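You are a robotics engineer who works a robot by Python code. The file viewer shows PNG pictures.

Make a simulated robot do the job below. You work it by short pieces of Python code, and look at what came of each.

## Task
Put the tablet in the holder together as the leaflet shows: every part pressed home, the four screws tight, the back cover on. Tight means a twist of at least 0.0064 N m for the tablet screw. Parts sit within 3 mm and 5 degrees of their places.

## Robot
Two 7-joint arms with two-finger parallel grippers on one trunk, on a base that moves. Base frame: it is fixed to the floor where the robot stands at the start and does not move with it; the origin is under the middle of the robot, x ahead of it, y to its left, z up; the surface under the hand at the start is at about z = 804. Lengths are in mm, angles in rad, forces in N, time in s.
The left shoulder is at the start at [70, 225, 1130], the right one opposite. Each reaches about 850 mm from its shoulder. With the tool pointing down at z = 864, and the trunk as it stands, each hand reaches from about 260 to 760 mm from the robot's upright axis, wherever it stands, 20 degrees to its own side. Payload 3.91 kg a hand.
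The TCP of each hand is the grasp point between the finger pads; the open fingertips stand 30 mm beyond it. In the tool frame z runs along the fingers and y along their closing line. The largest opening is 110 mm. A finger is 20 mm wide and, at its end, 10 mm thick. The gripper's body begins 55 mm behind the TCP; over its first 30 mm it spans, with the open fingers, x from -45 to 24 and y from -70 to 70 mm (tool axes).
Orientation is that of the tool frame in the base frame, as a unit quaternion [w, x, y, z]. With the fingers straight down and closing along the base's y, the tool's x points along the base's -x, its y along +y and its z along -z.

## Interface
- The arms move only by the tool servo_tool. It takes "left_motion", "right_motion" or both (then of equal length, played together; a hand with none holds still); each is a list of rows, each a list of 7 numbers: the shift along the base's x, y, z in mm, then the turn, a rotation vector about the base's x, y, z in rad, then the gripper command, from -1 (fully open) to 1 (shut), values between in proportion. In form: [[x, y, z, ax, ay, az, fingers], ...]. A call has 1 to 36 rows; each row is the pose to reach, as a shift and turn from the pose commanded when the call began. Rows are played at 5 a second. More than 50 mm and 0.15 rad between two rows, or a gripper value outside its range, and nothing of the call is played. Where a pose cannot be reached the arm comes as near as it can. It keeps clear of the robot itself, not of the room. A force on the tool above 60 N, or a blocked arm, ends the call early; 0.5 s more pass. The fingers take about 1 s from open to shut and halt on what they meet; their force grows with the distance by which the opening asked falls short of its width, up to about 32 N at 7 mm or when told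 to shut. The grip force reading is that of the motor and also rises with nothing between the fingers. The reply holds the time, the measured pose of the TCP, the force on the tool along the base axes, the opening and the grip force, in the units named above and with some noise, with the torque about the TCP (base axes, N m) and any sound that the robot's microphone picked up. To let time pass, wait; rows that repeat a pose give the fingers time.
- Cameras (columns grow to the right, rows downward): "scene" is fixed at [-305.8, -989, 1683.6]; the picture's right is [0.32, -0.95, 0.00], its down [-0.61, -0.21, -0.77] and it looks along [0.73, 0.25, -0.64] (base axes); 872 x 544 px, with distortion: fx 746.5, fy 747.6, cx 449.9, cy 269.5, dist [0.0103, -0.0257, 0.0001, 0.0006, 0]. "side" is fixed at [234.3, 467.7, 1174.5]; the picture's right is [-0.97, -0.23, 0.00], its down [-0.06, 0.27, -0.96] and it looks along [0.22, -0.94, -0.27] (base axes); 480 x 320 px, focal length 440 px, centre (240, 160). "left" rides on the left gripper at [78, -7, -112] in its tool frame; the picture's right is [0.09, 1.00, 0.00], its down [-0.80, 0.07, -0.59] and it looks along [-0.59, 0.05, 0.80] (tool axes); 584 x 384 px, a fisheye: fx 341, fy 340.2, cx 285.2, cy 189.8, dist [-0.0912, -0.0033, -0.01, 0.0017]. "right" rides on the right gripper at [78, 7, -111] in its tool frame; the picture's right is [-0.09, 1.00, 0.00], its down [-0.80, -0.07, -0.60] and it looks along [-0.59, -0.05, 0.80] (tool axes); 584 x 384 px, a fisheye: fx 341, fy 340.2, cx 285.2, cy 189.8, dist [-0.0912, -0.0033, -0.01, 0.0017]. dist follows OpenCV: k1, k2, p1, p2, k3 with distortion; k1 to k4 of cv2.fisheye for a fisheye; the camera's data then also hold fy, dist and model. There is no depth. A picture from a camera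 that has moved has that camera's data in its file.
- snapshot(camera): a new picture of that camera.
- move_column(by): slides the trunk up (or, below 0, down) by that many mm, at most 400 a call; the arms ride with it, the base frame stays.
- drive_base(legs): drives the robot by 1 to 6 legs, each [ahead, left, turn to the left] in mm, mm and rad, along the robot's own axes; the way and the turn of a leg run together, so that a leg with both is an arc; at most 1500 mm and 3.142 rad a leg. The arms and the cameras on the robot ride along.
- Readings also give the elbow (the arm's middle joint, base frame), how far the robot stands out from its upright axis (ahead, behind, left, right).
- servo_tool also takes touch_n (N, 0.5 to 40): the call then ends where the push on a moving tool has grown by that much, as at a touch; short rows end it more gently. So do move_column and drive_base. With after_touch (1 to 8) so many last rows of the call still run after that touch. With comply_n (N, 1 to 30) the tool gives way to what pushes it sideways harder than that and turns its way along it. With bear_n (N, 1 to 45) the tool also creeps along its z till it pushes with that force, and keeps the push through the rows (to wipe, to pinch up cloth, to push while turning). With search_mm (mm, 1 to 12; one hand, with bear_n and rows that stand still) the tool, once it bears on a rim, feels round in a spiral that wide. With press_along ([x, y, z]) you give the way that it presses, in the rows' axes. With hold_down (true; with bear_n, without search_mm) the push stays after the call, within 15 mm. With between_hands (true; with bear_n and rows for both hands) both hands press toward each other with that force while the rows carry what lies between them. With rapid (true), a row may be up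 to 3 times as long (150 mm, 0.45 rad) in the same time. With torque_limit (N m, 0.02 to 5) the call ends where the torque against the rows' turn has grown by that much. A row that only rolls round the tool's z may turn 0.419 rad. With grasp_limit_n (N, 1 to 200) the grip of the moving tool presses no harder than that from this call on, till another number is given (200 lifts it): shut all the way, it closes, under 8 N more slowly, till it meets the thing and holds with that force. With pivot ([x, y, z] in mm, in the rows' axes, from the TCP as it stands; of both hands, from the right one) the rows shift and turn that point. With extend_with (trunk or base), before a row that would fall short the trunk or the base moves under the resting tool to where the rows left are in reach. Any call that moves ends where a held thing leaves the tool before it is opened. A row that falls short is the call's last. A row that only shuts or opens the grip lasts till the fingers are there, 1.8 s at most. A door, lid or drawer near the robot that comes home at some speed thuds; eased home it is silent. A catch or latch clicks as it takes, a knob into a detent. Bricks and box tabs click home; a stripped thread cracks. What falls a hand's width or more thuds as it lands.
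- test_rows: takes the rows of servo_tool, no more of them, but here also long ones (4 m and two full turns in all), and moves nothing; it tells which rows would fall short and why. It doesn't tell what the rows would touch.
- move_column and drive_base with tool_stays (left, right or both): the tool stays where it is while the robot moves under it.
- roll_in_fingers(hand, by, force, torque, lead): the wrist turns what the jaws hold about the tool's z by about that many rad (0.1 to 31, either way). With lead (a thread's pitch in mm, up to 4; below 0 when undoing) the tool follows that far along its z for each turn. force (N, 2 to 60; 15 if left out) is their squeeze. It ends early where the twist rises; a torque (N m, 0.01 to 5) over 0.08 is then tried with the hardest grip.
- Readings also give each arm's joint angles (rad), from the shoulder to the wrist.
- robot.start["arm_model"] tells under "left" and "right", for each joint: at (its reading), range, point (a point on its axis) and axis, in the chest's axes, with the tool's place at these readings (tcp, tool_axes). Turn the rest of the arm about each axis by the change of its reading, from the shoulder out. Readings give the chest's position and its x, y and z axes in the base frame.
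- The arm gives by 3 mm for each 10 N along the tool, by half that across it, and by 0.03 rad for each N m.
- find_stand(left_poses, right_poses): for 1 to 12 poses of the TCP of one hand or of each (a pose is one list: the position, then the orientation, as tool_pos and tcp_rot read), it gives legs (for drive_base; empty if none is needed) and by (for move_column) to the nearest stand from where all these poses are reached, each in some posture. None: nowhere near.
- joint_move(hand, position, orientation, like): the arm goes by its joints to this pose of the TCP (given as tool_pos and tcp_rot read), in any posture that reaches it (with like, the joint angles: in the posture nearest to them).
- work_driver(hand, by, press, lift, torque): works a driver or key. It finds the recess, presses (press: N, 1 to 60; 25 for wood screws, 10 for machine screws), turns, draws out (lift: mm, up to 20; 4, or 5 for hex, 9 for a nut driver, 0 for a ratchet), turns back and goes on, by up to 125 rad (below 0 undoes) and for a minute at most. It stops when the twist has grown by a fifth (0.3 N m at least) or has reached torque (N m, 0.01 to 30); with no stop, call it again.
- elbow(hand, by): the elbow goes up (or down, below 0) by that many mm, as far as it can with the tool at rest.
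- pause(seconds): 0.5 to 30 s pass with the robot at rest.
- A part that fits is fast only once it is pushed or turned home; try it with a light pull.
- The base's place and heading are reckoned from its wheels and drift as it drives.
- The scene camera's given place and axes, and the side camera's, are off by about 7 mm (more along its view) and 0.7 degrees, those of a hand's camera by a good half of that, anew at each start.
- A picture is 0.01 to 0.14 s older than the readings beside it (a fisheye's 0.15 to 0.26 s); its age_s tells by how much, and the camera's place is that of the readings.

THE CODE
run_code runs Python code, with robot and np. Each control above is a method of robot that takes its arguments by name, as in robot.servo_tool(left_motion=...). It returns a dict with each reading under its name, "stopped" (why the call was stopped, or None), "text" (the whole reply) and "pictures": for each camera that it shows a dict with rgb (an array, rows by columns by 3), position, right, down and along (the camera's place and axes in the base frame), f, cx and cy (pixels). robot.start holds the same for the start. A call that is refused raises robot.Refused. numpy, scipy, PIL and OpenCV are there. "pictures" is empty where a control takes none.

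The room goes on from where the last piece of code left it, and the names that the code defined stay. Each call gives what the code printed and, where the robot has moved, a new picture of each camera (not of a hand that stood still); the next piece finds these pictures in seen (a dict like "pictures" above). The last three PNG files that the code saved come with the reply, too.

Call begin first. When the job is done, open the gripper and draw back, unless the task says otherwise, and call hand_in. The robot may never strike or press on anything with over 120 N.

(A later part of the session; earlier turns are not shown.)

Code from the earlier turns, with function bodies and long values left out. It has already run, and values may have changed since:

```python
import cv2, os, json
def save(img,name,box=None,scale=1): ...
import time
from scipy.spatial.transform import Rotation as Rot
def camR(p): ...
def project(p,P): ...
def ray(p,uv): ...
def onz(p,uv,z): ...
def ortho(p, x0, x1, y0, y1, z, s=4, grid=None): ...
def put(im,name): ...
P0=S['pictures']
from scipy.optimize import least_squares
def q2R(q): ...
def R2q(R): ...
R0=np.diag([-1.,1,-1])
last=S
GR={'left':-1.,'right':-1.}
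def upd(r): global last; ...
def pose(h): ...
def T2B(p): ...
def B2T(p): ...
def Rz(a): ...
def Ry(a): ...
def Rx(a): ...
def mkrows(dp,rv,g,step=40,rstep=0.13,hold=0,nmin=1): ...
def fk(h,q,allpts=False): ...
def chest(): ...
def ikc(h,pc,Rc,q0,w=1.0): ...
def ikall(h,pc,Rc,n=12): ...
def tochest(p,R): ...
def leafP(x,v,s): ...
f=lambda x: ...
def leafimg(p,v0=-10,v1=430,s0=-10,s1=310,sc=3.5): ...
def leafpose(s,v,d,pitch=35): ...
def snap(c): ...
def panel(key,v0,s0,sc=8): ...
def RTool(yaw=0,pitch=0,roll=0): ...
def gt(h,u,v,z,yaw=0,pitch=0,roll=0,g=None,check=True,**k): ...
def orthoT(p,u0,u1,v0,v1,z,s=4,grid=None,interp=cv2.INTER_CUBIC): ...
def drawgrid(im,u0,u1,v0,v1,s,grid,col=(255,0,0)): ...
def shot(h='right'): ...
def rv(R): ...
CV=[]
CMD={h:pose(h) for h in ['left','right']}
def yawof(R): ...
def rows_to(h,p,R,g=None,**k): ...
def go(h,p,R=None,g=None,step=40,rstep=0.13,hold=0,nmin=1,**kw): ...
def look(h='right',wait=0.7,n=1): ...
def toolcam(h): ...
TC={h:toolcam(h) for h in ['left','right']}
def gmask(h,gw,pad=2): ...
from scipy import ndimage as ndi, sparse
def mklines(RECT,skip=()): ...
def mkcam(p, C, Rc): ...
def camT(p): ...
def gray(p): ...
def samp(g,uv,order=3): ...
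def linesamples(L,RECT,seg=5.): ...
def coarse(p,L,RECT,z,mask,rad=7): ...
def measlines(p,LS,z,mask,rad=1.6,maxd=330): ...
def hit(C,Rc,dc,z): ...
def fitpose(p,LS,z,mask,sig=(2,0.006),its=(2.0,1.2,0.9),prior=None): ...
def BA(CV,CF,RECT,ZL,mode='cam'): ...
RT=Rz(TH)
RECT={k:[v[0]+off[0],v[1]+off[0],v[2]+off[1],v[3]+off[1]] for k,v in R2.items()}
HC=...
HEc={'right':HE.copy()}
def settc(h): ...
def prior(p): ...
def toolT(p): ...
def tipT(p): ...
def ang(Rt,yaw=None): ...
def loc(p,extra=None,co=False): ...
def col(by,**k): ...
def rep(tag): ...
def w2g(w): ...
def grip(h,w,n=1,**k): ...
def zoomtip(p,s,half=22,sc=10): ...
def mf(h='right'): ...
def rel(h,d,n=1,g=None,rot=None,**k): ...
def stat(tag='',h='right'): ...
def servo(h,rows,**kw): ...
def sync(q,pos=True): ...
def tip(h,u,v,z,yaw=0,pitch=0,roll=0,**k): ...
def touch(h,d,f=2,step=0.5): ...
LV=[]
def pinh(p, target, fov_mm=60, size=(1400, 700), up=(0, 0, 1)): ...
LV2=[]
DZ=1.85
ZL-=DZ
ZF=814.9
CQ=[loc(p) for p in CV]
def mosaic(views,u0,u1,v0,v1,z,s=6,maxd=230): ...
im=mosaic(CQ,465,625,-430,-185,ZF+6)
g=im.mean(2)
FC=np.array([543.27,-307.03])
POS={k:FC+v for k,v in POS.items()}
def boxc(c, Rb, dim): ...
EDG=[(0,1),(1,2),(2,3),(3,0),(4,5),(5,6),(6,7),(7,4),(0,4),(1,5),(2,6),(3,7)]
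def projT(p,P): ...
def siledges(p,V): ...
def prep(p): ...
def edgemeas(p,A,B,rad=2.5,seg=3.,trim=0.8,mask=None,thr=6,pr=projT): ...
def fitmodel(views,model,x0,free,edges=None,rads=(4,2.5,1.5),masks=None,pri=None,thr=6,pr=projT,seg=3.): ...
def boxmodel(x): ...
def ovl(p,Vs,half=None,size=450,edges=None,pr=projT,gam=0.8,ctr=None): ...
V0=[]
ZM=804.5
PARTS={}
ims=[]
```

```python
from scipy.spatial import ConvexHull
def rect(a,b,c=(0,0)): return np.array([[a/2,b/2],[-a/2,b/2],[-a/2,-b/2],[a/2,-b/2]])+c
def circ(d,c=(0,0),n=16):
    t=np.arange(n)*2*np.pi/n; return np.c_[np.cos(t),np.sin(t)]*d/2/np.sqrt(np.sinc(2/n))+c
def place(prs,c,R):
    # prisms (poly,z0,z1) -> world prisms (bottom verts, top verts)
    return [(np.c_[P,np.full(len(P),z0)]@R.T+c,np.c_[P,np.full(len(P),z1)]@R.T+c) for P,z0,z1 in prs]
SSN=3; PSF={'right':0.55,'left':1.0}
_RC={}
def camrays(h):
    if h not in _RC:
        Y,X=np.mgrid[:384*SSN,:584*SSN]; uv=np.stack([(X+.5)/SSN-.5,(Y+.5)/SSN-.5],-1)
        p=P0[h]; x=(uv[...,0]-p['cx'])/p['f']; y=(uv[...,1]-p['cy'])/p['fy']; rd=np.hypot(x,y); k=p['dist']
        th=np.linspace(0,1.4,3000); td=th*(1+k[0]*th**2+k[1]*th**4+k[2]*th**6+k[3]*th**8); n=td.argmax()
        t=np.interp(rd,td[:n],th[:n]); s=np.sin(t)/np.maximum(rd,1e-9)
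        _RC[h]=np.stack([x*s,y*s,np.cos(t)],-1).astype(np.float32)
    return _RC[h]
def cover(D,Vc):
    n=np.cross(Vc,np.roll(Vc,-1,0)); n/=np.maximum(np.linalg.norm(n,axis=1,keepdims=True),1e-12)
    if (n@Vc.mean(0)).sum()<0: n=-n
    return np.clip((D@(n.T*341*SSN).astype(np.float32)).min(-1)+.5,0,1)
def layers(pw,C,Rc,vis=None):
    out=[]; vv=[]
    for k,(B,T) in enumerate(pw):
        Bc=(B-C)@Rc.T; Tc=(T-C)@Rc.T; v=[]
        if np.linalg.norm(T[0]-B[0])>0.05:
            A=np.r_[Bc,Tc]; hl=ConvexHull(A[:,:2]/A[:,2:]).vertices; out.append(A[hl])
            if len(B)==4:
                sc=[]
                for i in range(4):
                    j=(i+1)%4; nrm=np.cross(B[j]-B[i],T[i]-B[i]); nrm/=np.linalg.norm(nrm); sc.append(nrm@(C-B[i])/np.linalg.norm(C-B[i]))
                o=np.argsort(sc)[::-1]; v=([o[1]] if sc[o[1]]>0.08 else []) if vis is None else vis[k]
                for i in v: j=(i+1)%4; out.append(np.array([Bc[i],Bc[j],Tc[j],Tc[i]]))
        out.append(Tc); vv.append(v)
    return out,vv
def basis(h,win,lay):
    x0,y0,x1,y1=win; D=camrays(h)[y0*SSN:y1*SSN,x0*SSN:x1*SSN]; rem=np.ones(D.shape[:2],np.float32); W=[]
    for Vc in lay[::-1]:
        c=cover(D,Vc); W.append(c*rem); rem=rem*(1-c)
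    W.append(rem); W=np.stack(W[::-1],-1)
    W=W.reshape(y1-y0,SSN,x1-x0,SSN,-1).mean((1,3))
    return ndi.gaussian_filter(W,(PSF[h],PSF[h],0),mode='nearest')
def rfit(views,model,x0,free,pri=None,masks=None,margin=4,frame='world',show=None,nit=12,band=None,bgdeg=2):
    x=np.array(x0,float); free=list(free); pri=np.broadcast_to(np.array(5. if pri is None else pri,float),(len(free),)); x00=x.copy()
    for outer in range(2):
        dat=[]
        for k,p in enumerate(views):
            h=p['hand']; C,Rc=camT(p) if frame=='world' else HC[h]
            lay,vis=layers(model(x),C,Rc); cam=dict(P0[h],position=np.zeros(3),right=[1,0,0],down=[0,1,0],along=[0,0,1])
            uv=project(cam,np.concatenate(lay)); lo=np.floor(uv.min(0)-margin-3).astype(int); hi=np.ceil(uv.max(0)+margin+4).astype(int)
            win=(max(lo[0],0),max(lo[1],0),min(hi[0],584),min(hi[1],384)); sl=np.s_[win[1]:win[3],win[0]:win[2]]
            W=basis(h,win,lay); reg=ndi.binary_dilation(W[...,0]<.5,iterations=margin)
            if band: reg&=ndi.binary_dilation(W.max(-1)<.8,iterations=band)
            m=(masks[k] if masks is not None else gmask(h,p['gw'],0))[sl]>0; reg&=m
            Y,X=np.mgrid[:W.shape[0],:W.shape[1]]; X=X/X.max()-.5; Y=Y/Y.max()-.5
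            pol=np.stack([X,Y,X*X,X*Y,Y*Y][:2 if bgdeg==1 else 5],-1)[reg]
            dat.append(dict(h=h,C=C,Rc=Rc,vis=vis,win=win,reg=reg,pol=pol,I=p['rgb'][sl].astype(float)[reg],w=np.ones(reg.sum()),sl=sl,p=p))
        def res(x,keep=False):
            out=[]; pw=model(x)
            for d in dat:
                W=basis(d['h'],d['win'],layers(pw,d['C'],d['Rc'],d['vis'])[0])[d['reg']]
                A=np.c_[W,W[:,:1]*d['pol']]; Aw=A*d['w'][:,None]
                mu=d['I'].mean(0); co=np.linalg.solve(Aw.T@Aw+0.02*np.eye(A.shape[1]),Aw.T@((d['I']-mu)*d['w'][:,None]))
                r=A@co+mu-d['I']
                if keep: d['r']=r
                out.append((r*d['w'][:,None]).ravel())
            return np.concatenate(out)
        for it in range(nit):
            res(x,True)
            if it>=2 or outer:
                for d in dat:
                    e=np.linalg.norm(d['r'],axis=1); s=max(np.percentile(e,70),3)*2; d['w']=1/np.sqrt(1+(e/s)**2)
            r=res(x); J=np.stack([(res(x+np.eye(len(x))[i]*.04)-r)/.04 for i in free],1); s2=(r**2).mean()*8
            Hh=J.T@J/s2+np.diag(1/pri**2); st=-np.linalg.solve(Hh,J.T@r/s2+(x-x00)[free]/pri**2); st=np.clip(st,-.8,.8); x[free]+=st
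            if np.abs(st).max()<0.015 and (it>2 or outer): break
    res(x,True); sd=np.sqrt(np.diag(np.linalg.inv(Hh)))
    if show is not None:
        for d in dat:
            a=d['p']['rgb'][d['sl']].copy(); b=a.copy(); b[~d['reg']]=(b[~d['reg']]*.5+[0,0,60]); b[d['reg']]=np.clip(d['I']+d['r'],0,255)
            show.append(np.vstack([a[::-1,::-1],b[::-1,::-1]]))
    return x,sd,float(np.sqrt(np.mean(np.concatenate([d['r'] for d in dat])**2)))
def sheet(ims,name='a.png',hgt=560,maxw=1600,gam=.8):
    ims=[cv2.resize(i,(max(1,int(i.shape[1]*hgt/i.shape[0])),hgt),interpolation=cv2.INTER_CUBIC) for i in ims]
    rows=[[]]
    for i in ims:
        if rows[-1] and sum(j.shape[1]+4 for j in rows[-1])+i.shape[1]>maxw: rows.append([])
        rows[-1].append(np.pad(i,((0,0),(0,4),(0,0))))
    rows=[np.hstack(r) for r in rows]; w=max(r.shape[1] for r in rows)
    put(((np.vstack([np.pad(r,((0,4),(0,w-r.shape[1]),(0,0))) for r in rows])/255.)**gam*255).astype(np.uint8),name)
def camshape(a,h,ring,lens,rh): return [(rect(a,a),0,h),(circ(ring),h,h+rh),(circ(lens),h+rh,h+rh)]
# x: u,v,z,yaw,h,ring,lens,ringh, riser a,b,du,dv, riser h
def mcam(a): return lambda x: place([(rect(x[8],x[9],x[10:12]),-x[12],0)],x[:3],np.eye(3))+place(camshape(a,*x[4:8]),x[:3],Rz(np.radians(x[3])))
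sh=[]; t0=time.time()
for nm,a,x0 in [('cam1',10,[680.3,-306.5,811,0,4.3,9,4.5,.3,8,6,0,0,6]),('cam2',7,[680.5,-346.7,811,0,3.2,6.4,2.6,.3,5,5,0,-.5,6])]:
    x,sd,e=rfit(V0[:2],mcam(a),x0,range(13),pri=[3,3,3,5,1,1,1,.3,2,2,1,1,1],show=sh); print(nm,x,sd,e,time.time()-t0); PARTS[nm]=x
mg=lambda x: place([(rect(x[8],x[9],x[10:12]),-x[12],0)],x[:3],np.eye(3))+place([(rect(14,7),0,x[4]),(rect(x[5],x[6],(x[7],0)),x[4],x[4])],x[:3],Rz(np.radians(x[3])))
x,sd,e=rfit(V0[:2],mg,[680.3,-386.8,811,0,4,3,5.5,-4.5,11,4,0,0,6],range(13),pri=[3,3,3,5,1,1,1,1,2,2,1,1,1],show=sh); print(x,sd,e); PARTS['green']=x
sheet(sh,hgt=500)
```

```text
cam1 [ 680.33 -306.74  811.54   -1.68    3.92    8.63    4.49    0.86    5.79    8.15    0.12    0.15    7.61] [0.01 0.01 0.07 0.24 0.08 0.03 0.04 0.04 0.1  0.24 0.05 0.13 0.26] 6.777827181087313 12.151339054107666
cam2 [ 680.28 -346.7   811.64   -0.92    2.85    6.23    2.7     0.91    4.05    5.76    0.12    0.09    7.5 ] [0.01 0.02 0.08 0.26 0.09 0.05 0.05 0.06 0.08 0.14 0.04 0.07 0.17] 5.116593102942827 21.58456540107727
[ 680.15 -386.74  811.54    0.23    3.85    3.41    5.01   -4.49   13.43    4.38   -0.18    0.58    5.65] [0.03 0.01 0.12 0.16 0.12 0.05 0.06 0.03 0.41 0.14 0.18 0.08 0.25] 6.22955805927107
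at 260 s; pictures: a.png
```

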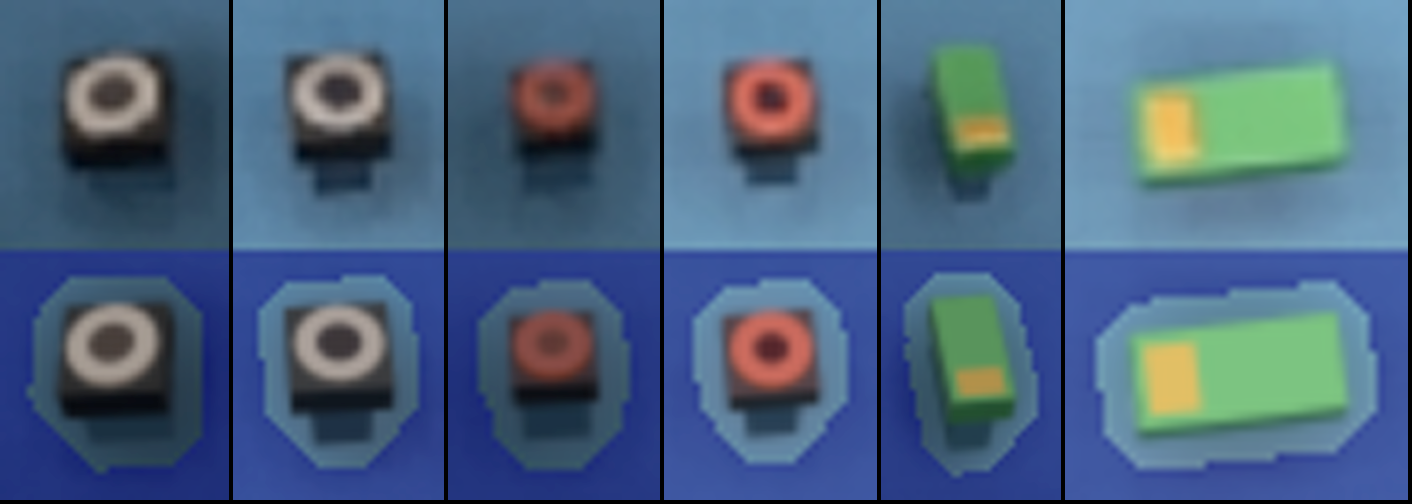

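```python
ZR=811.55
SHAPE={'cam1':camshape(10,4.0,8.6,4.5,.8),'cam2':camshape(7,2.95,6.2,2.7,.8),'green':[(rect(14,7),0,3.9),(rect(3.4,5,(-4.5,0)),3.9,3.9)]}
LM={}
for nm in ['cam1','cam2','green']:
    x=PARTS[nm]; LM[nm]=place([(rect(x[8],x[9],x[10:12]),-x[12],0)],np.r_[x[:2],ZR],np.eye(3))+place(SHAPE[nm],np.r_[x[:2],ZR],Rz(np.radians(x[3])))
def shifted(pw,d): return [(B+d,T+d) for B,T in pw]
def locL(p,names,show=None,verbose=False):
    q=prior(p); C,Rc=camT(q); A=[]; b=[]
    for nm in names:
        pw=LM[nm]; c=pw[-1][1].mean(0)
        x,sd,e=rfit([q],lambda x:shifted(pw,np.r_[x,0]),[0,0],[0,1],pri=2,show=show,nit=8)
        k=(c-C)[:2]/(C[2]-c[2]); s=np.hypot(sd,0.05)
        # true camera = C+d, turned by a : apparent = c - d - k*dz - a x (c-C)
        A+=[np.array([-1,0,-k[0],(c-C)[1]])/s[0],np.array([0,-1,-k[1],-(c-C)[0]])/s[1]]; b+=[x[0]/s[0],x[1]/s[1]]
        if verbose: print(nm,x,sd,e)
    A=np.r_[A,np.diag([1/.5,1/.5,1/.4,1/.001])]; b=np.r_[b,np.zeros(4)]
    d=np.linalg.lstsq(A,b,rcond=None)[0]; q=mkcam(q,C+d[:3],Rc@Rz(d[3]).T); q['n']=len(names); q['rms']=float(np.sqrt(np.mean((A@d-b)**2)))
    return q
def aim(q,tgt,yaw=0,pitch=0,roll=0,gain=1,off=(0,0,30),**k):
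    # one corrective move from the seen pose q, so that tool point off comes to tgt
    h=q['hand']; t,R=toolT(q); Rd=RT.T@RTool(yaw,pitch,roll); off=np.array(off,float)
    dp=(np.asarray(tgt,float)-Rd@off-t)*gain; dr=Rot.from_matrix(Rd@R.T).as_rotvec()
    r=servo(h,mkrows(T2B(dp),T2B(dr),GR[h],step=k.pop('step',15),nmin=k.pop('nmin',1)),**k)
    CMD[h]=(T2B(t+dp),RT@Rd); return r
tip('right',680,-347,840,90,g=w2g(20)); tip('right',680.3,-346.7,830,0)
q=locL(look(),['cam1','green'],verbose=True); print(tipT(q),ang(toolT(q)[1]),q['rms'])
aim(q,(680.3,-346.7,818))
q=locL(look(),['cam1','cam2','green']); print(tipT(q),ang(toolT(q)[1]),q['rms'])
aim(q,(680.3,-346.7,813.1))
sh=[]; q=locL(look(),['cam1','cam2','green'],show=sh); print(tipT(q),ang(toolT(q)[1]),q['rms'],mf())
sheet(sh,hgt=400)
```

```text
cam1 [ 0.07 -1.76] [0.01 0.01] 6.147481554158515
green [ 0.15 -1.87] [0.02 0.02] 7.07491432355121
[ 680.57 -345.57  829.87] [ 0.55 -0.    0.09] 1.3423025211112058
[ 680.52 -347.45  817.78] [-0.39 -0.13  0.09] 1.4127088226045268
[ 680.35 -346.48  813.42] [0.   0.23 0.13] 1.2698762439772726 [-0.3   0.03 -0.06]
at 270 s; pictures: scene, right, side, a.png
```

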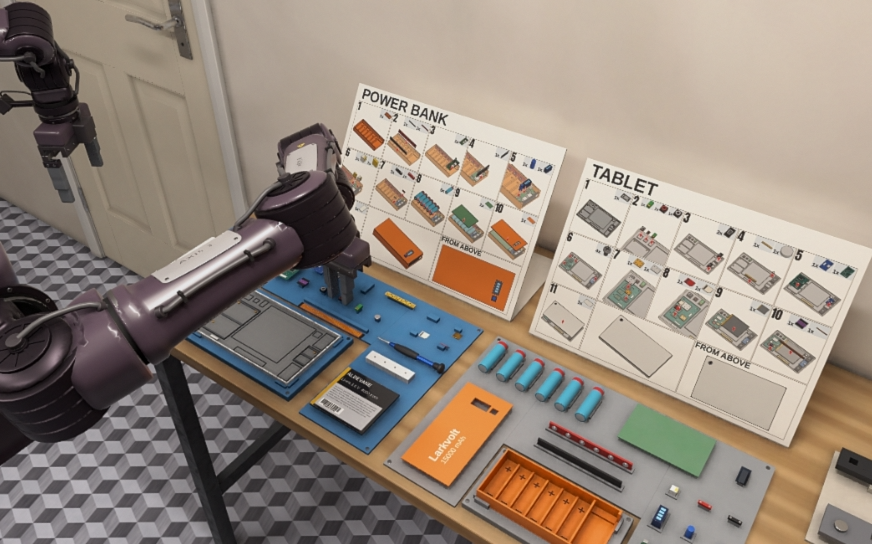

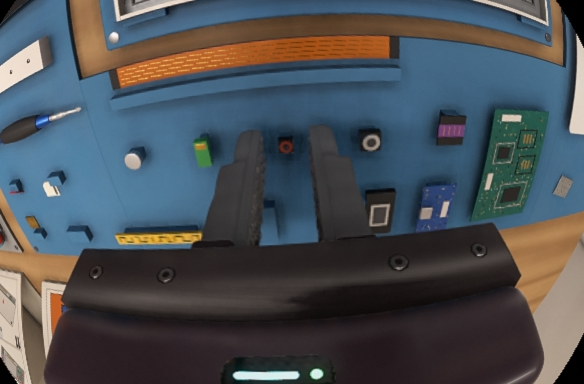

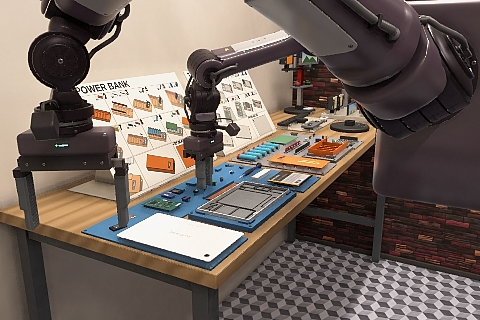

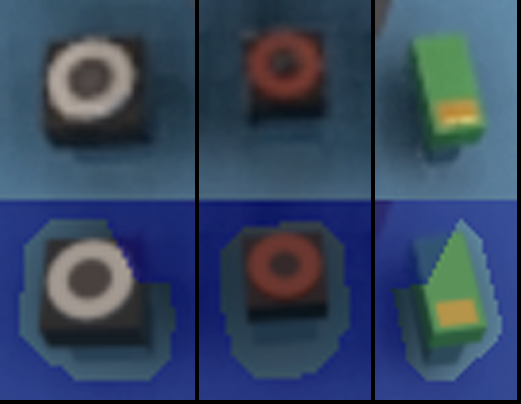

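```python
def aim(q,tgt,yaw=0,pitch=0,roll=0,gain=1,off=(0,0,30),rtol=0.45,**k):
    h=q['hand']; t,R=toolT(q); Rd=RT.T@RTool(yaw,pitch,roll); off=np.array(off,float)
    dr=Rot.from_matrix(Rd@R.T).as_rotvec()
    if np.degrees(np.linalg.norm(dr))<rtol: dr=dr*0; Rd=R
    dp=(np.asarray(tgt,float)-Rd@off-t)*gain
    CMD[h]=(T2B(t),RT@R)
    return servo(h,mkrows(T2B(dp),T2B(dr),GR[h],step=k.pop('step',15),nmin=k.pop('nmin',1)),**k)
for i in range(4):
    dz=813.05-tipT(q)[2]
    if abs(dz)<0.2: break
    col(np.sign(dz)*max(abs(dz),0.5)); q=locL(look(),['cam1','cam2','green']); print(tipT(q))
r=grip('right',0,grasp_limit_n=15); q=locL(look(),['cam1','green']); print(tipT(q),last['right_grip_width'],last['right_grip_force'],mf())
qg=q
rel('right',(0,0,15),n=2); p=look(n=2); print(last['right_grip_width'],last['right_grip_force'])
def tipzoom(p,half=30,size=600,Vs=None):
    c=project(TC[p['hand']],[0,0,30]); 
    return ovl(p,Vs if Vs is not None else [np.zeros((0,3))],half,size,ctr=c)
sheet([tipzoom(qg),tipzoom(p)],gam=1)
```

```text
[ 679.87 -346.74  812.75]
[ 679.88 -346.67  812.8 ]
[ 679.86 -346.54  813.66]
[ 679.91 -346.51  813.67]
[ 680.12 -346.86  813.36] 6.2 16.8 [ 0.06 -0.    0.9 ]
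6.2 16.7
at 279 s; pictures: scene, right, side, a.png
```

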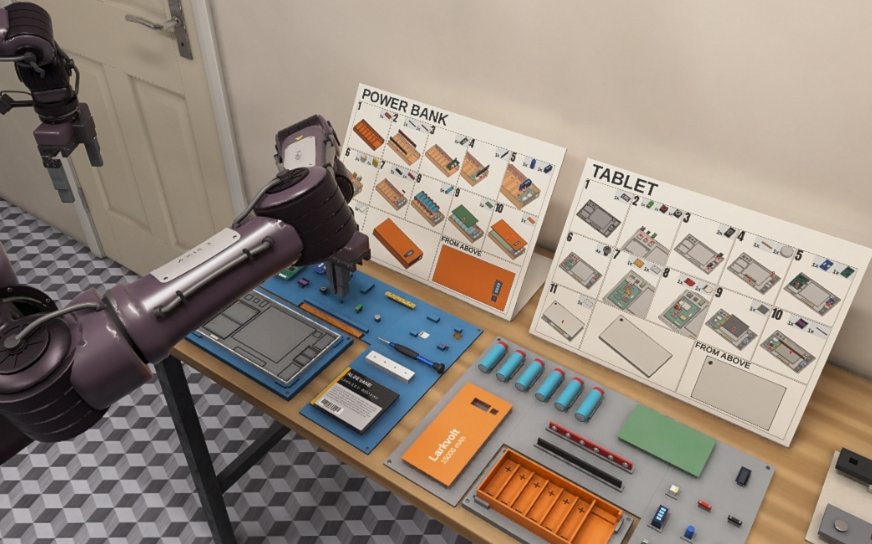

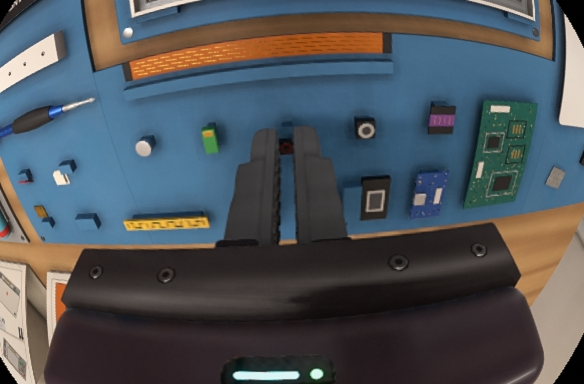

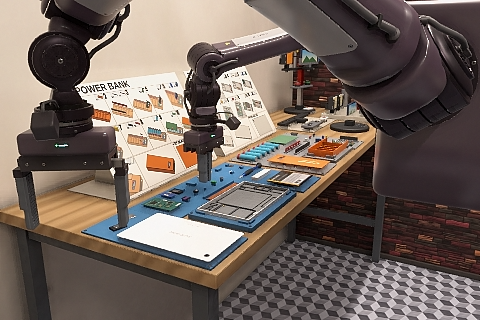

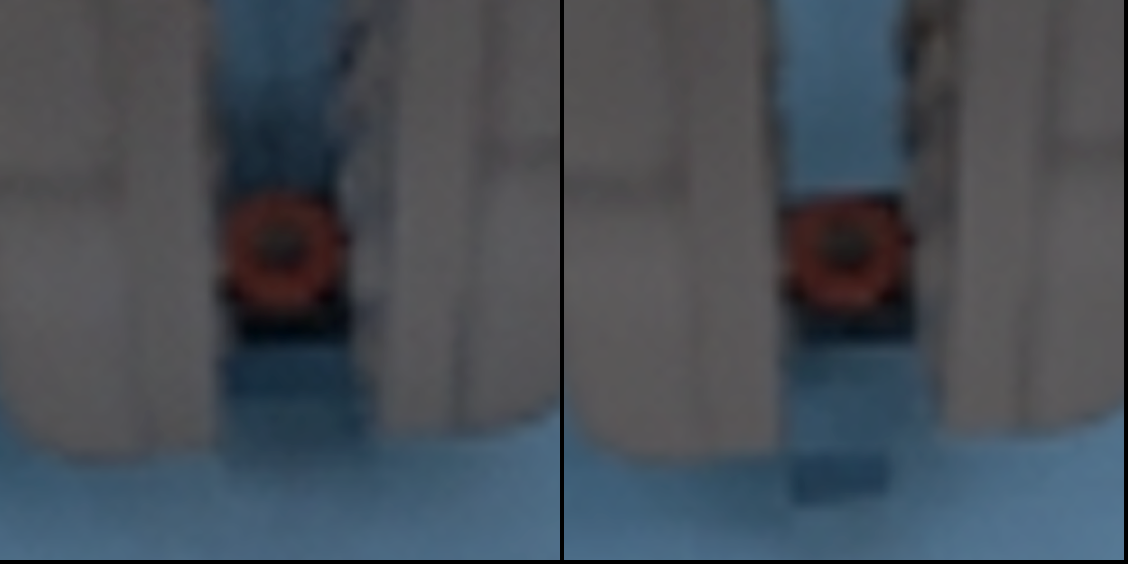

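```python
def fmask(h,half,pad=0.3):
    m=gmask(h,400,0).astype(np.uint8); big=np.ones((384*4,584*4),np.uint8)
    for s in [-1,1]:
        for (z0,z1,w0,w1,t0,t1) in [(30.3,5,10,10.5,11.5,13),(5,-60,12,15,19,25)]:
            pts=[[x*w,s*(half+y),z] for z,w,t in [(z0,w0,t0),(z1,w1,t1)] for x in [-1,1] for y in [-pad,t]]
            uv=project(TC[h],pts); cv2.fillConvexPoly(big,cv2.convexHull(np.round((uv+.5)*4-.5).astype(np.int32)),0)
    return m&(big.reshape(384,4,584,4).min((1,3)))
def heldR(x): return R0@Rz(np.radians(x[3]))@Ry(np.radians(x[4]))@Rx(np.radians(x[5]))
HELD={}
def mheld(shape): return lambda x: place(shape,x[:3],heldR(x))
def fitheld(p,shape,x0,half,free=(0,),show=None,pri=None,**k):
    return rfit([p],mheld(shape),x0,free,masks=[fmask(p['hand'],half)],frame='tool',show=show,pri=pri,**k)
def partT(q,x):
    t,R=toolT(q); return t+R@x[:3],R@heldR(x)
def pang(R): return np.degrees([np.arctan2(R[1,0],R[0,0]),R[0,2],R[1,2]])
tip('right',680,-347,835); tip('right',560,-300,835); tip('right',560,-300,821)
p=look(n=3); q=loc(p); sh=[]
xh,sd,e=fitheld(p,SHAPE['cam2'],[-.2,0,31.8,0,0,0],3.5,free=(0,1),show=sh,bgdeg=1); print(xh,sd,e)
print(tipT(q),ang(toolT(q)[1]))
touch('right',7,f=1.5,step=.35); q=stat()
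rel('right',(0,0,-.8)); q=stat()
rel('right',(0,0,6)); p=look(n=3); print(fitheld(p,SHAPE['cam2'],xh,3.5,free=(0,1),show=sh,bgdeg=1))
sheet(sh+[tipzoom(p)])
```

```text
[-0.78 -0.09 31.8   0.    0.    0.  ] [0.02 0.05] 3.4177229065829122
[ 558.76 -298.02  821.25] [0.12 0.19 0.  ]
 tip [ 558.93 -300.5   816.6 ] read [ 558.64 -301.36  815.51] cmd [ 560.  -300.   816.1] F [ 0.34 -0.07  1.87] n 166 0.05
 tip [ 558.92 -300.44  816.6 ] read [ 558.66 -301.31  815.51] cmd [ 560.  -300.   815.3] F [-0.09 -0.17  1.67] n 166 0.05
(array([-0.81, -0.07, 31.8 ,  0.  ,  0.  ,  0.  ]), array([0.02, 0.04]), 3.3312858359846174)
at 289 s; pictures: scene, right, side, a.png
```

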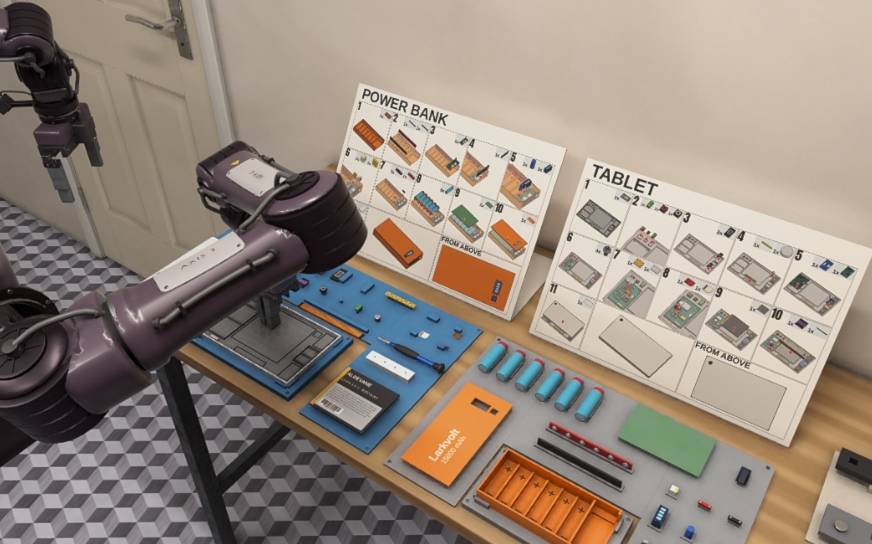

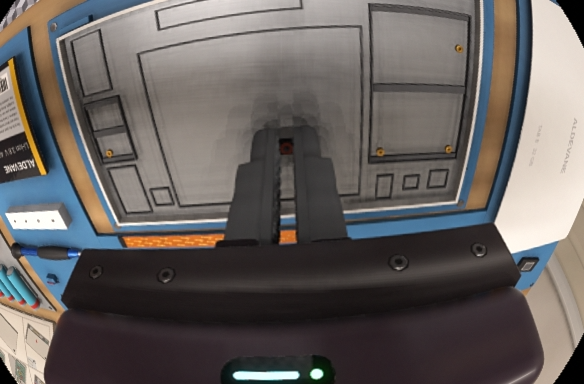

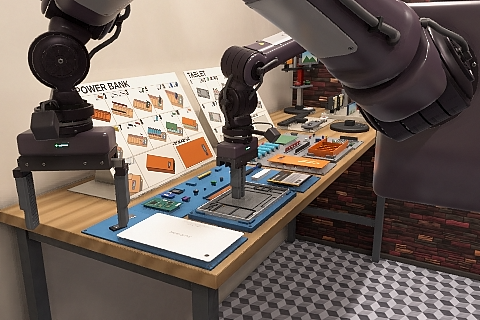

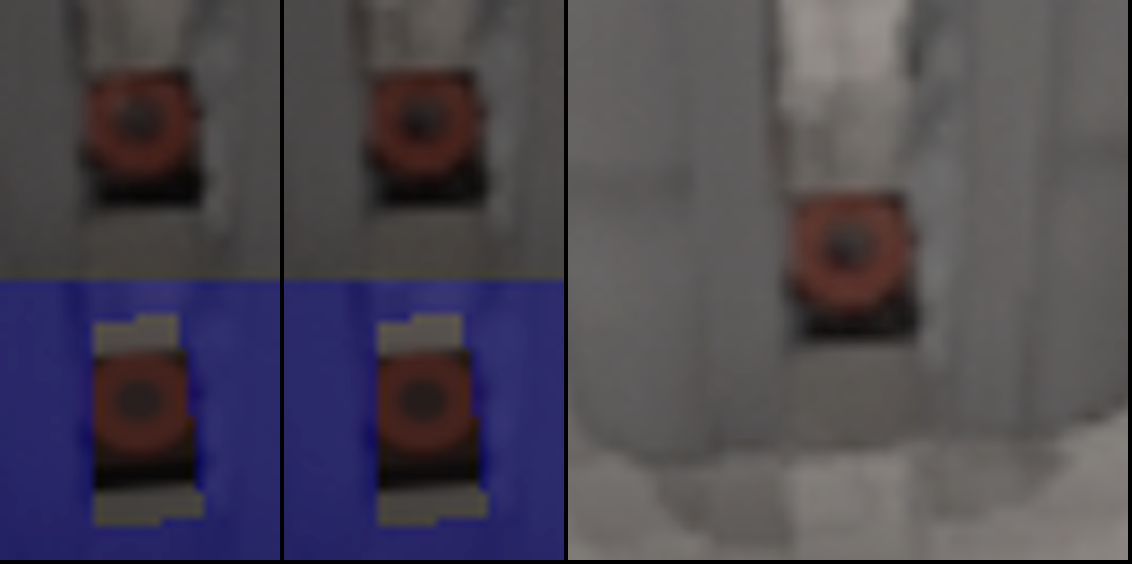

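```python
xh,sd,e=fitheld(p,SHAPE['cam2'],[-.75,0,31.7,0,0,0],3.5,free=(0,),bgdeg=1); print(xh)
def pstat(tgt,tag='',h='right',n=1,extra=None):
    q=loc(look(h,n=n),extra); c,R=partT(q,xh)
    print(tag,'err',c-tgt,'ang',pang(R),'F',mf(h),'w',last[h+'_grip_width'],'n',q['n'],round(q['rms'],2)); q['err']=c-tgt; return q
def hover(tgt,dz,yaw=0,tol=0.2,tries=6,h='right',pitch=0,roll=0,extra=None,ztol=0.6):
    q=pstat(tgt,'h',h,extra=extra); hist=[]
    for i in range(tries):
        e=q['err']-[0,0,dz]
        if np.abs(e[:2]).max()<tol and abs(e[2])<ztol: break
        if np.linalg.norm(e)>2.0 or not hist:
            aim(q,tgt+[0,0,dz],yaw,pitch,roll,off=xh[:3]); hist=[]; cum=np.zeros(3)
        else:
            m=np.mean(hist,0)+cum; d=-m*len(hist)/(len(hist)+.5)
            servo(h,[list(T2B(d+[0,0,1.5]))+[0,0,0,GR[h]],list(T2B(d))+[0,0,0,GR[h]]]); cum=cum+d
        q=pstat(tgt,'h',h,extra=extra); hist.append(q['err']-[0,0,dz]-cum)
    return q
tgt=np.r_[POS['cam2'],ZF]
rel('right',(0,0,6)); tip('right',590.5,-234,826)
q=hover(tgt,3.6)
sheet([tipzoom(q,Vs=[np.c_[rect(8.7,8.7,POS['cam2']),[ZL]*4]])],gam=1)
```

```text
[-0.75  0.   31.7   0.    0.    0.  ]
h err [-1.74  1.3   9.84] ang [ 0.13 -0.23 -0.13] F [-0.12  0.13 -0.04] w 6.2 n 128 0.08
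h err [-0.21 -1.53  4.44] ang [ 0.15 -0.23 -0.13] F [-0.23  0.1  -0.37] w 6.2 n 125 0.08
h err [ 0.14 -0.76  4.01] ang [ 0.15 -0.25 -0.14] F [ 0.01 -0.23  0.06] w 6.2 n 121 0.08
h err [0.29 0.36 3.55] ang [ 0.15 -0.24 -0.11] F [-0.34  0.1   0.11] w 6.2 n 122 0.08
h err [0.04 0.67 3.99] ang [ 0.16 -0.27 -0.12] F [-0.25  0.24  0.07] w 6.2 n 122 0.07
h err [ 0.79 -0.42  4.01] ang [ 0.15 -0.24 -0.11] F [-0.29  0.26 -0.03] w 6.2 n 120 0.08
h err [ 0.51 -0.38  4.23] ang [ 0.12 -0.23 -0.12] F [ 0.11 -0.02 -0.13] w 6.2 n 119 0.08
at 301 s; pictures: scene, right, side, a.png
```

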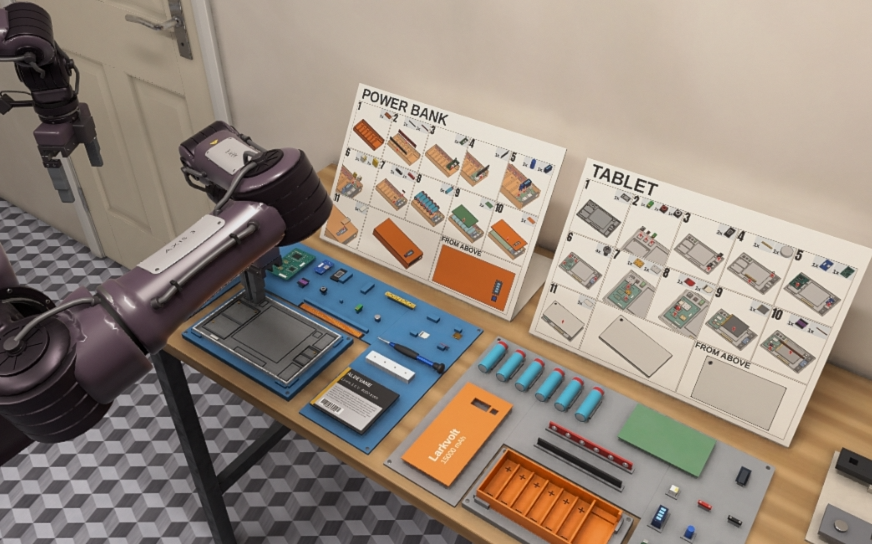

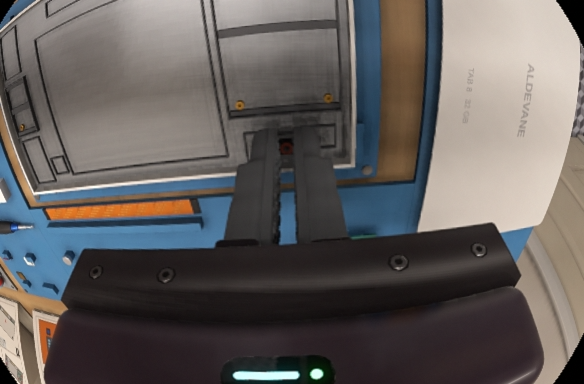

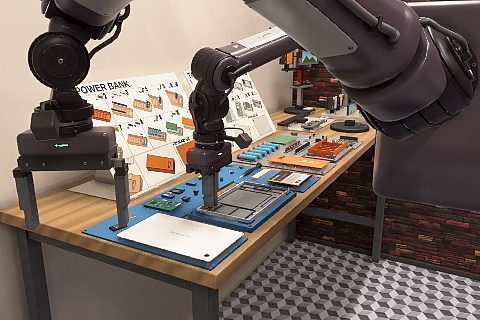

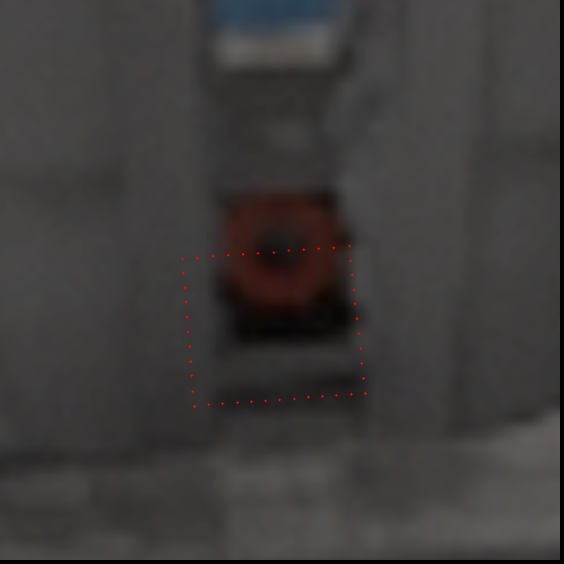

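```python
print(fitheld(p,SHAPE['cam2'],xh,3.5,free=(0,1,3),bgdeg=1))
print(fitheld(p,SHAPE['cam2'],xh,3.5,free=(0,1,3,4,5),bgdeg=1))
r=rel('right',(-0.2,0.1,-6),n=15,touch_n=1.5); print(r['stopped']); q=pstat(tgt)
```

```text
(array([-0.78, -0.01, 31.7 , -3.67,  0.  ,  0.  ]), array([0.01, 0.04, 0.44]), 2.956709827447919)
(array([-0.82,  0.23, 31.7 , -1.69, -1.06,  3.63]), array([0.02, 0.13, 0.98, 0.69, 1.73]), 2.929640243991007)
stopped in row 10 (right hand): the force on the tool changed by as much as was asked; the commanded pose now lies on the row's line, as far along as the tool got
 err [0.08 0.42 0.91] ang [ 0.18 -0.27 -0.13] F [0.21 0.11 0.71] w 6.2 n 118 0.07
at 304 s; pictures: scene, right, side
```

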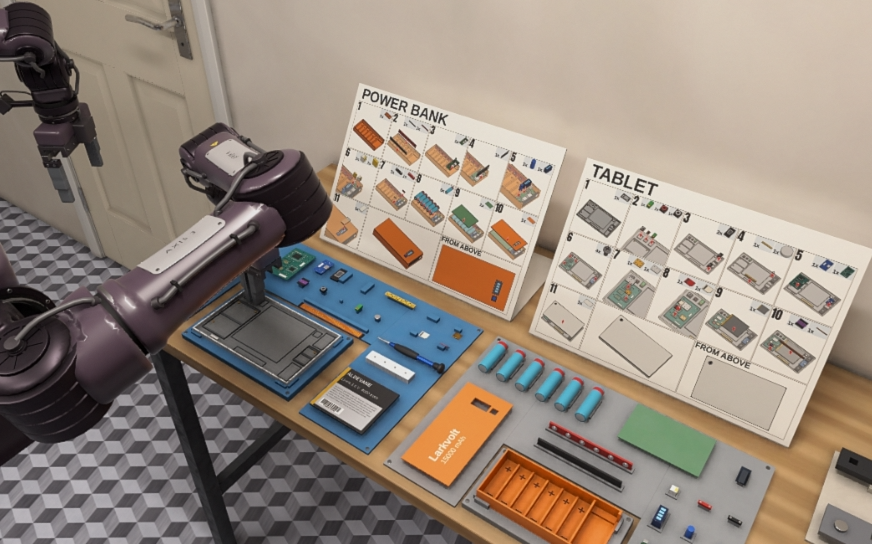

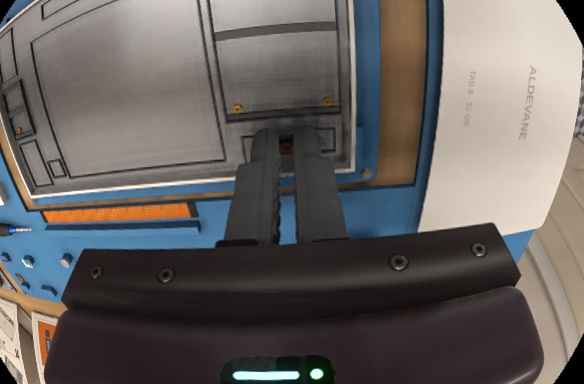

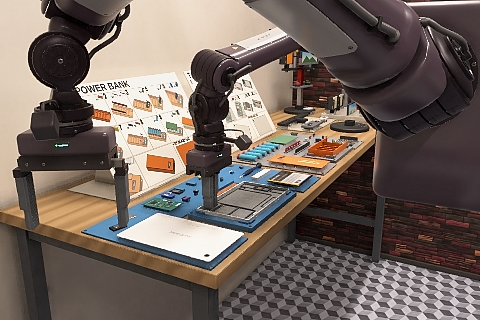

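```python
rel('right',(0,-0.5,-1.0),n=2); q=pstat(tgt)
rel('right',(0,0,-1.0),n=2); q=pstat(tgt,n=2)
sh=[]; print(fitheld(q,SHAPE['cam2'],xh,3.5,free=(0,1,3),bgdeg=1,show=sh))
sheet(sh+[tipzoom(q,Vs=[np.c_[rect(8.7,8.7,POS['cam2']),[ZL]*4]])],gam=.7)
```

```text
err [-0.08 -0.11  0.9 ] ang [ 0.21 -0.22 -0.17] F [0.18 0.78 1.88] w 6.2 n 119 0.07
 err [ 0.05 -0.21  0.9 ] ang [ 0.22 -0.14 -0.19] F [-1.62  0.93  6.78] w 6.2 n 120 0.07
(array([-0.74, -0.06, 31.7 , -1.33,  0.  ,  0.  ]), array([0.03, 0.06, 0.93]), 3.7001375349016703)
at 307 s; pictures: scene, side, a.png
```

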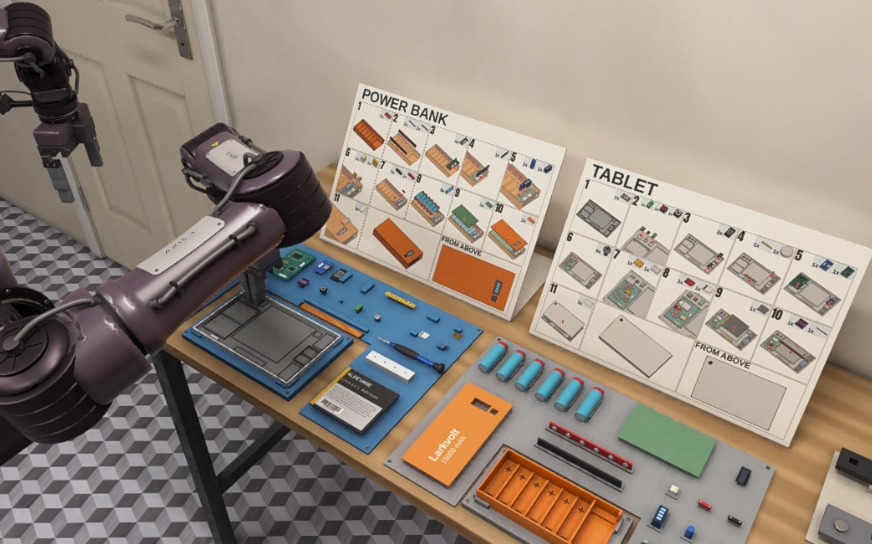

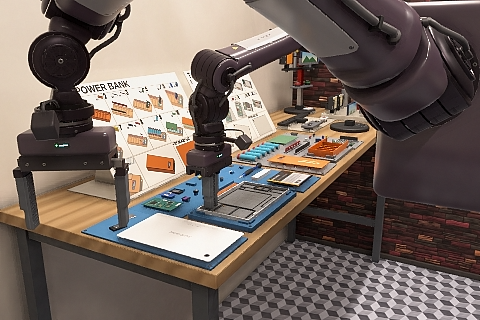

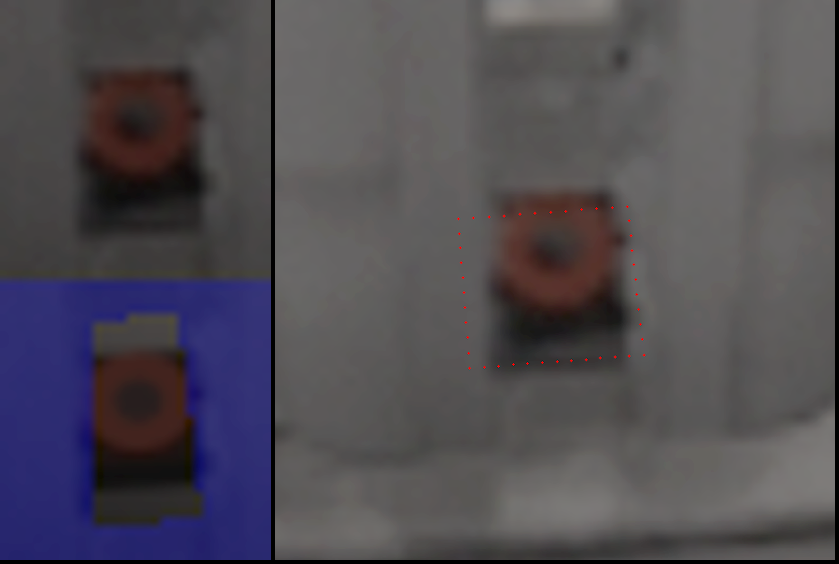

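```python
print([l for l in last['text'].split('\n') if not l.startswith(('left','right','chest','trunk','robot','stands'))])
rel('right',(0.2,0,1.4),n=2); q=pstat(tgt)
for d in [(0,-0.6,0),(0,-0.4,0),(0,1.0,0),(0,0.8,0),(0,0.4,0),(0,-1.0,0)]:
    rel('right',d,n=2); q=pstat(tgt,str(d))
```

```text
['t: 306.6']
 err [ 0.11 -0.22  0.91] ang [ 0.2  -0.19 -0.11] F [-1.11 -0.14  4.53] w 6.2 n 120 0.08
(0, -0.6, 0) err [ 0.32 -0.28  0.88] ang [ 0.22 -0.11 -0.17] F [-1.33  0.94  4.46] w 6.2 n 119 0.08
(0, -0.4, 0) err [ 0.32 -0.4   0.83] ang [ 0.24 -0.23 -0.23] F [0.03 2.01 4.  ] w 6.2 n 118 0.08
(0, 1.0, 0) err [ 0.59 -0.58  0.86] ang [ 0.19 -0.13 -0.18] F [-1.51  1.81  2.07] w 6.2 n 120 0.08
(0, 0.8, 0) err [ 0.79 -0.33  0.84] ang [ 0.18 -0.05 -0.07] F [-2.51 -1.22  4.38] w 6.2 n 120 0.07
(0, 0.4, 0) err [ 0.82 -0.18  0.9 ] ang [ 0.18 -0.07 -0.08] F [-2.9  -0.84  4.68] w 6.2 n 121 0.07
(0, -1.0, 0) err [ 0.82 -0.18  0.91] ang [ 0.15 -0.16 -0.1 ] F [-1.68 -0.89  4.85] w 6.2 n 121 0.06
at 315 s; pictures: scene, side
```

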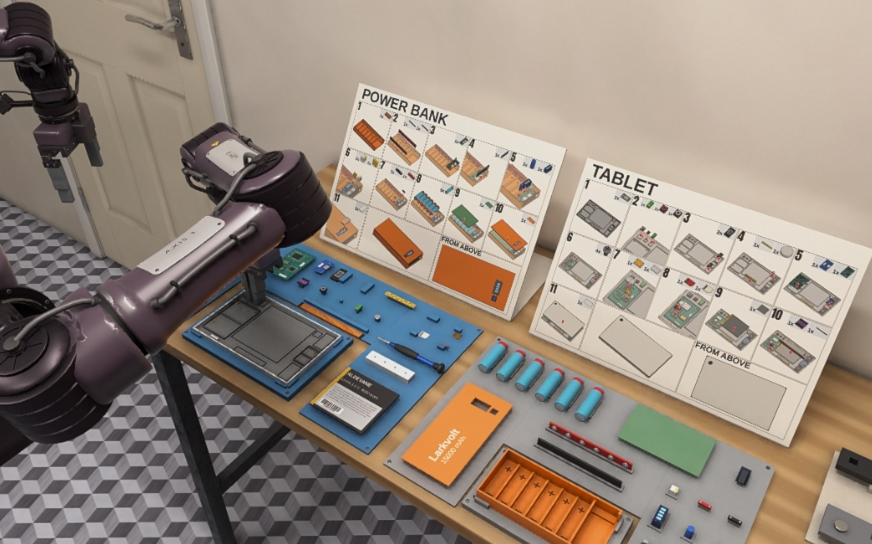

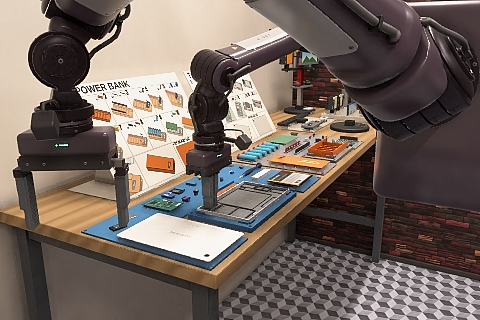

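```python
q=pstat(tgt,n=3)
sh=[]; print(fitheld(q,SHAPE['cam2'],xh,3.5,free=(0,1,4),bgdeg=1,show=sh))
a=tipzoom(q,Vs=[np.c_[rect(8.7,8.7,POS['cam2']),[ZL]*4]])
rel('right',(-0.8,0,1.2),n=2); q=pstat(tgt,n=3)
print(fitheld(q,SHAPE['cam2'],xh,3.5,free=(0,1,4),bgdeg=1,show=sh))
sheet(sh+[a,tipzoom(q,Vs=[np.c_[rect(8.7,8.7,POS['cam2']),[ZL]*4]])],gam=.7,hgt=500)
```

```text
err [ 0.83 -0.17  0.89] ang [ 0.15 -0.15 -0.09] F [-1.31 -0.56  4.33] w 6.2 n 122 0.07
(array([-0.77, -0.06, 31.7 ,  0.  , -0.39,  0.  ]), array([0.05, 0.05, 1.15]), 3.3378062715716976)
 err [ 0.58 -0.22  0.88] ang [ 0.16 -0.25 -0.14] F [0.74 0.63 2.15] w 6.2 n 118 0.07
(array([-0.7 , -0.08, 31.7 ,  0.  ,  0.57,  0.  ]), array([0.04, 0.04, 0.96]), 2.817065503166409)
at 317 s; pictures: scene, side, a.png
```

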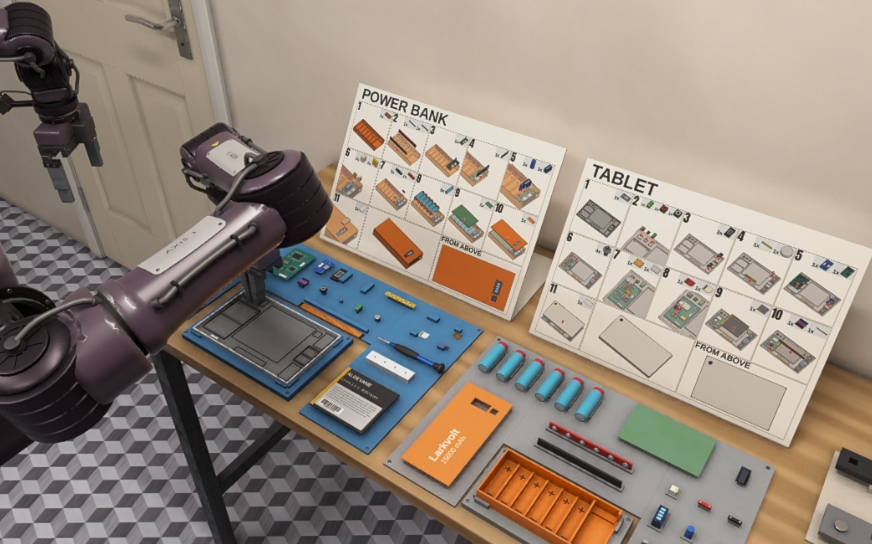

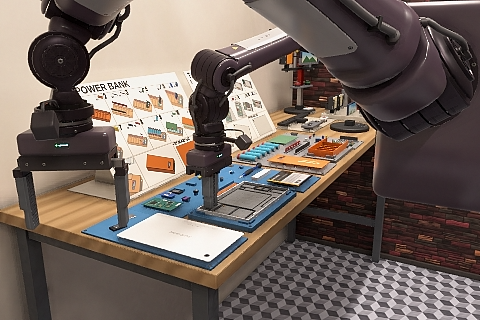

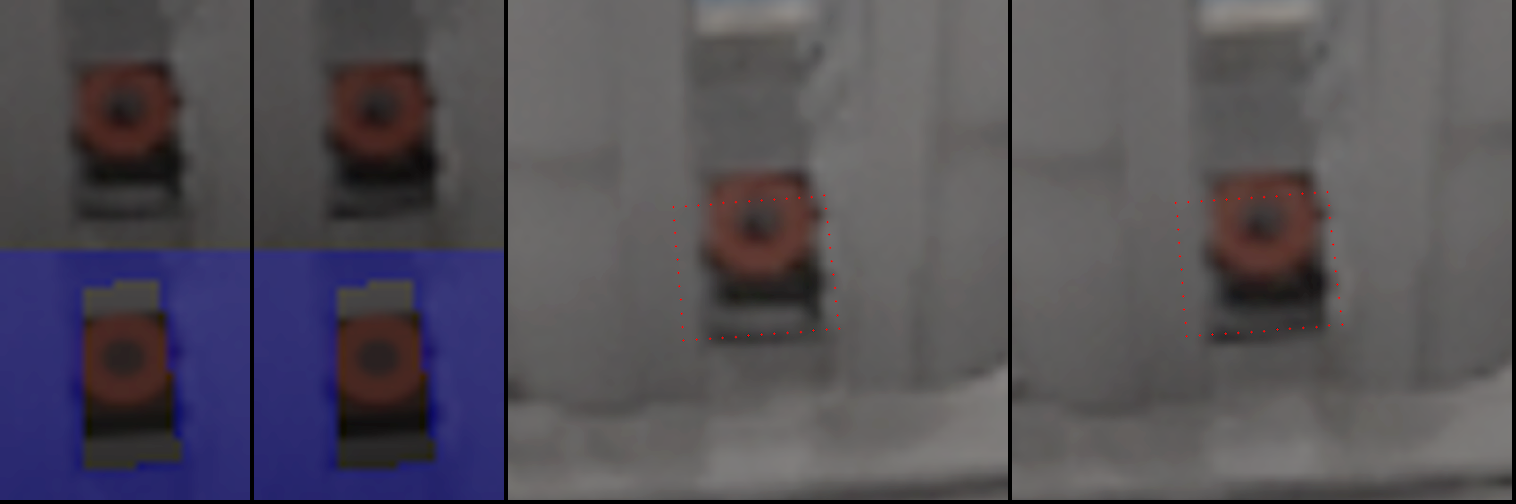

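```python
rel('right',(0,0,2),n=4); q=pstat(tgt,'lift')
rel('right',(0,0,2),n=2); q=pstat(tgt,'lift')
def tpress(tgt,d=6,h='right',f=1.5,extra=None):
    r=rel(h,(0,0,-d),n=int(d/.4),touch_n=f); rel(h,(0,0,-.7)); return pstat(tgt,'T',h,extra=extra)
if q['err'][2]>2.5:
    aim(q,tgt+[-2.5,0,5],off=xh[:3]); q=tpress(tgt)
    rel('right',(0,0,9)); t2=np.r_[POS['motor'],ZF]; tip('right',588.6,-375,826); q=pstat(t2); aim(q,t2+[0,0,5],off=xh[:3]); q=tpress(t2)
    rel('right',(0,0,9))
```

```text
lift err [ 0.25 -0.59  3.24] ang [ 0.14 -0.23 -0.11] F [ 0.13  0.11 -0.19] w 6.2 n 121 0.08
lift err [ 0.77 -0.04  4.92] ang [ 0.17 -0.25 -0.16] F [ 0.01 -0.31 -0.03] w 6.2 n 120 0.07
T err [-2.61  0.43  2.14] ang [ 0.16 -0.23 -0.13] F [-0.09  0.02  3.27] w 6.2 n 126 0.07
 err [-1.89  1.56  8.8 ] ang [0.07 0.06 0.24] F [ 0.13 -0.13  0.07] w 6.2 n 103 0.1
T err [ 1.79 -2.09  0.45] ang [0.09 0.08 0.15] F [0.02 0.49 2.59] w 6.2 n 96 0.11
at 333 s; pictures: scene, right, side
```

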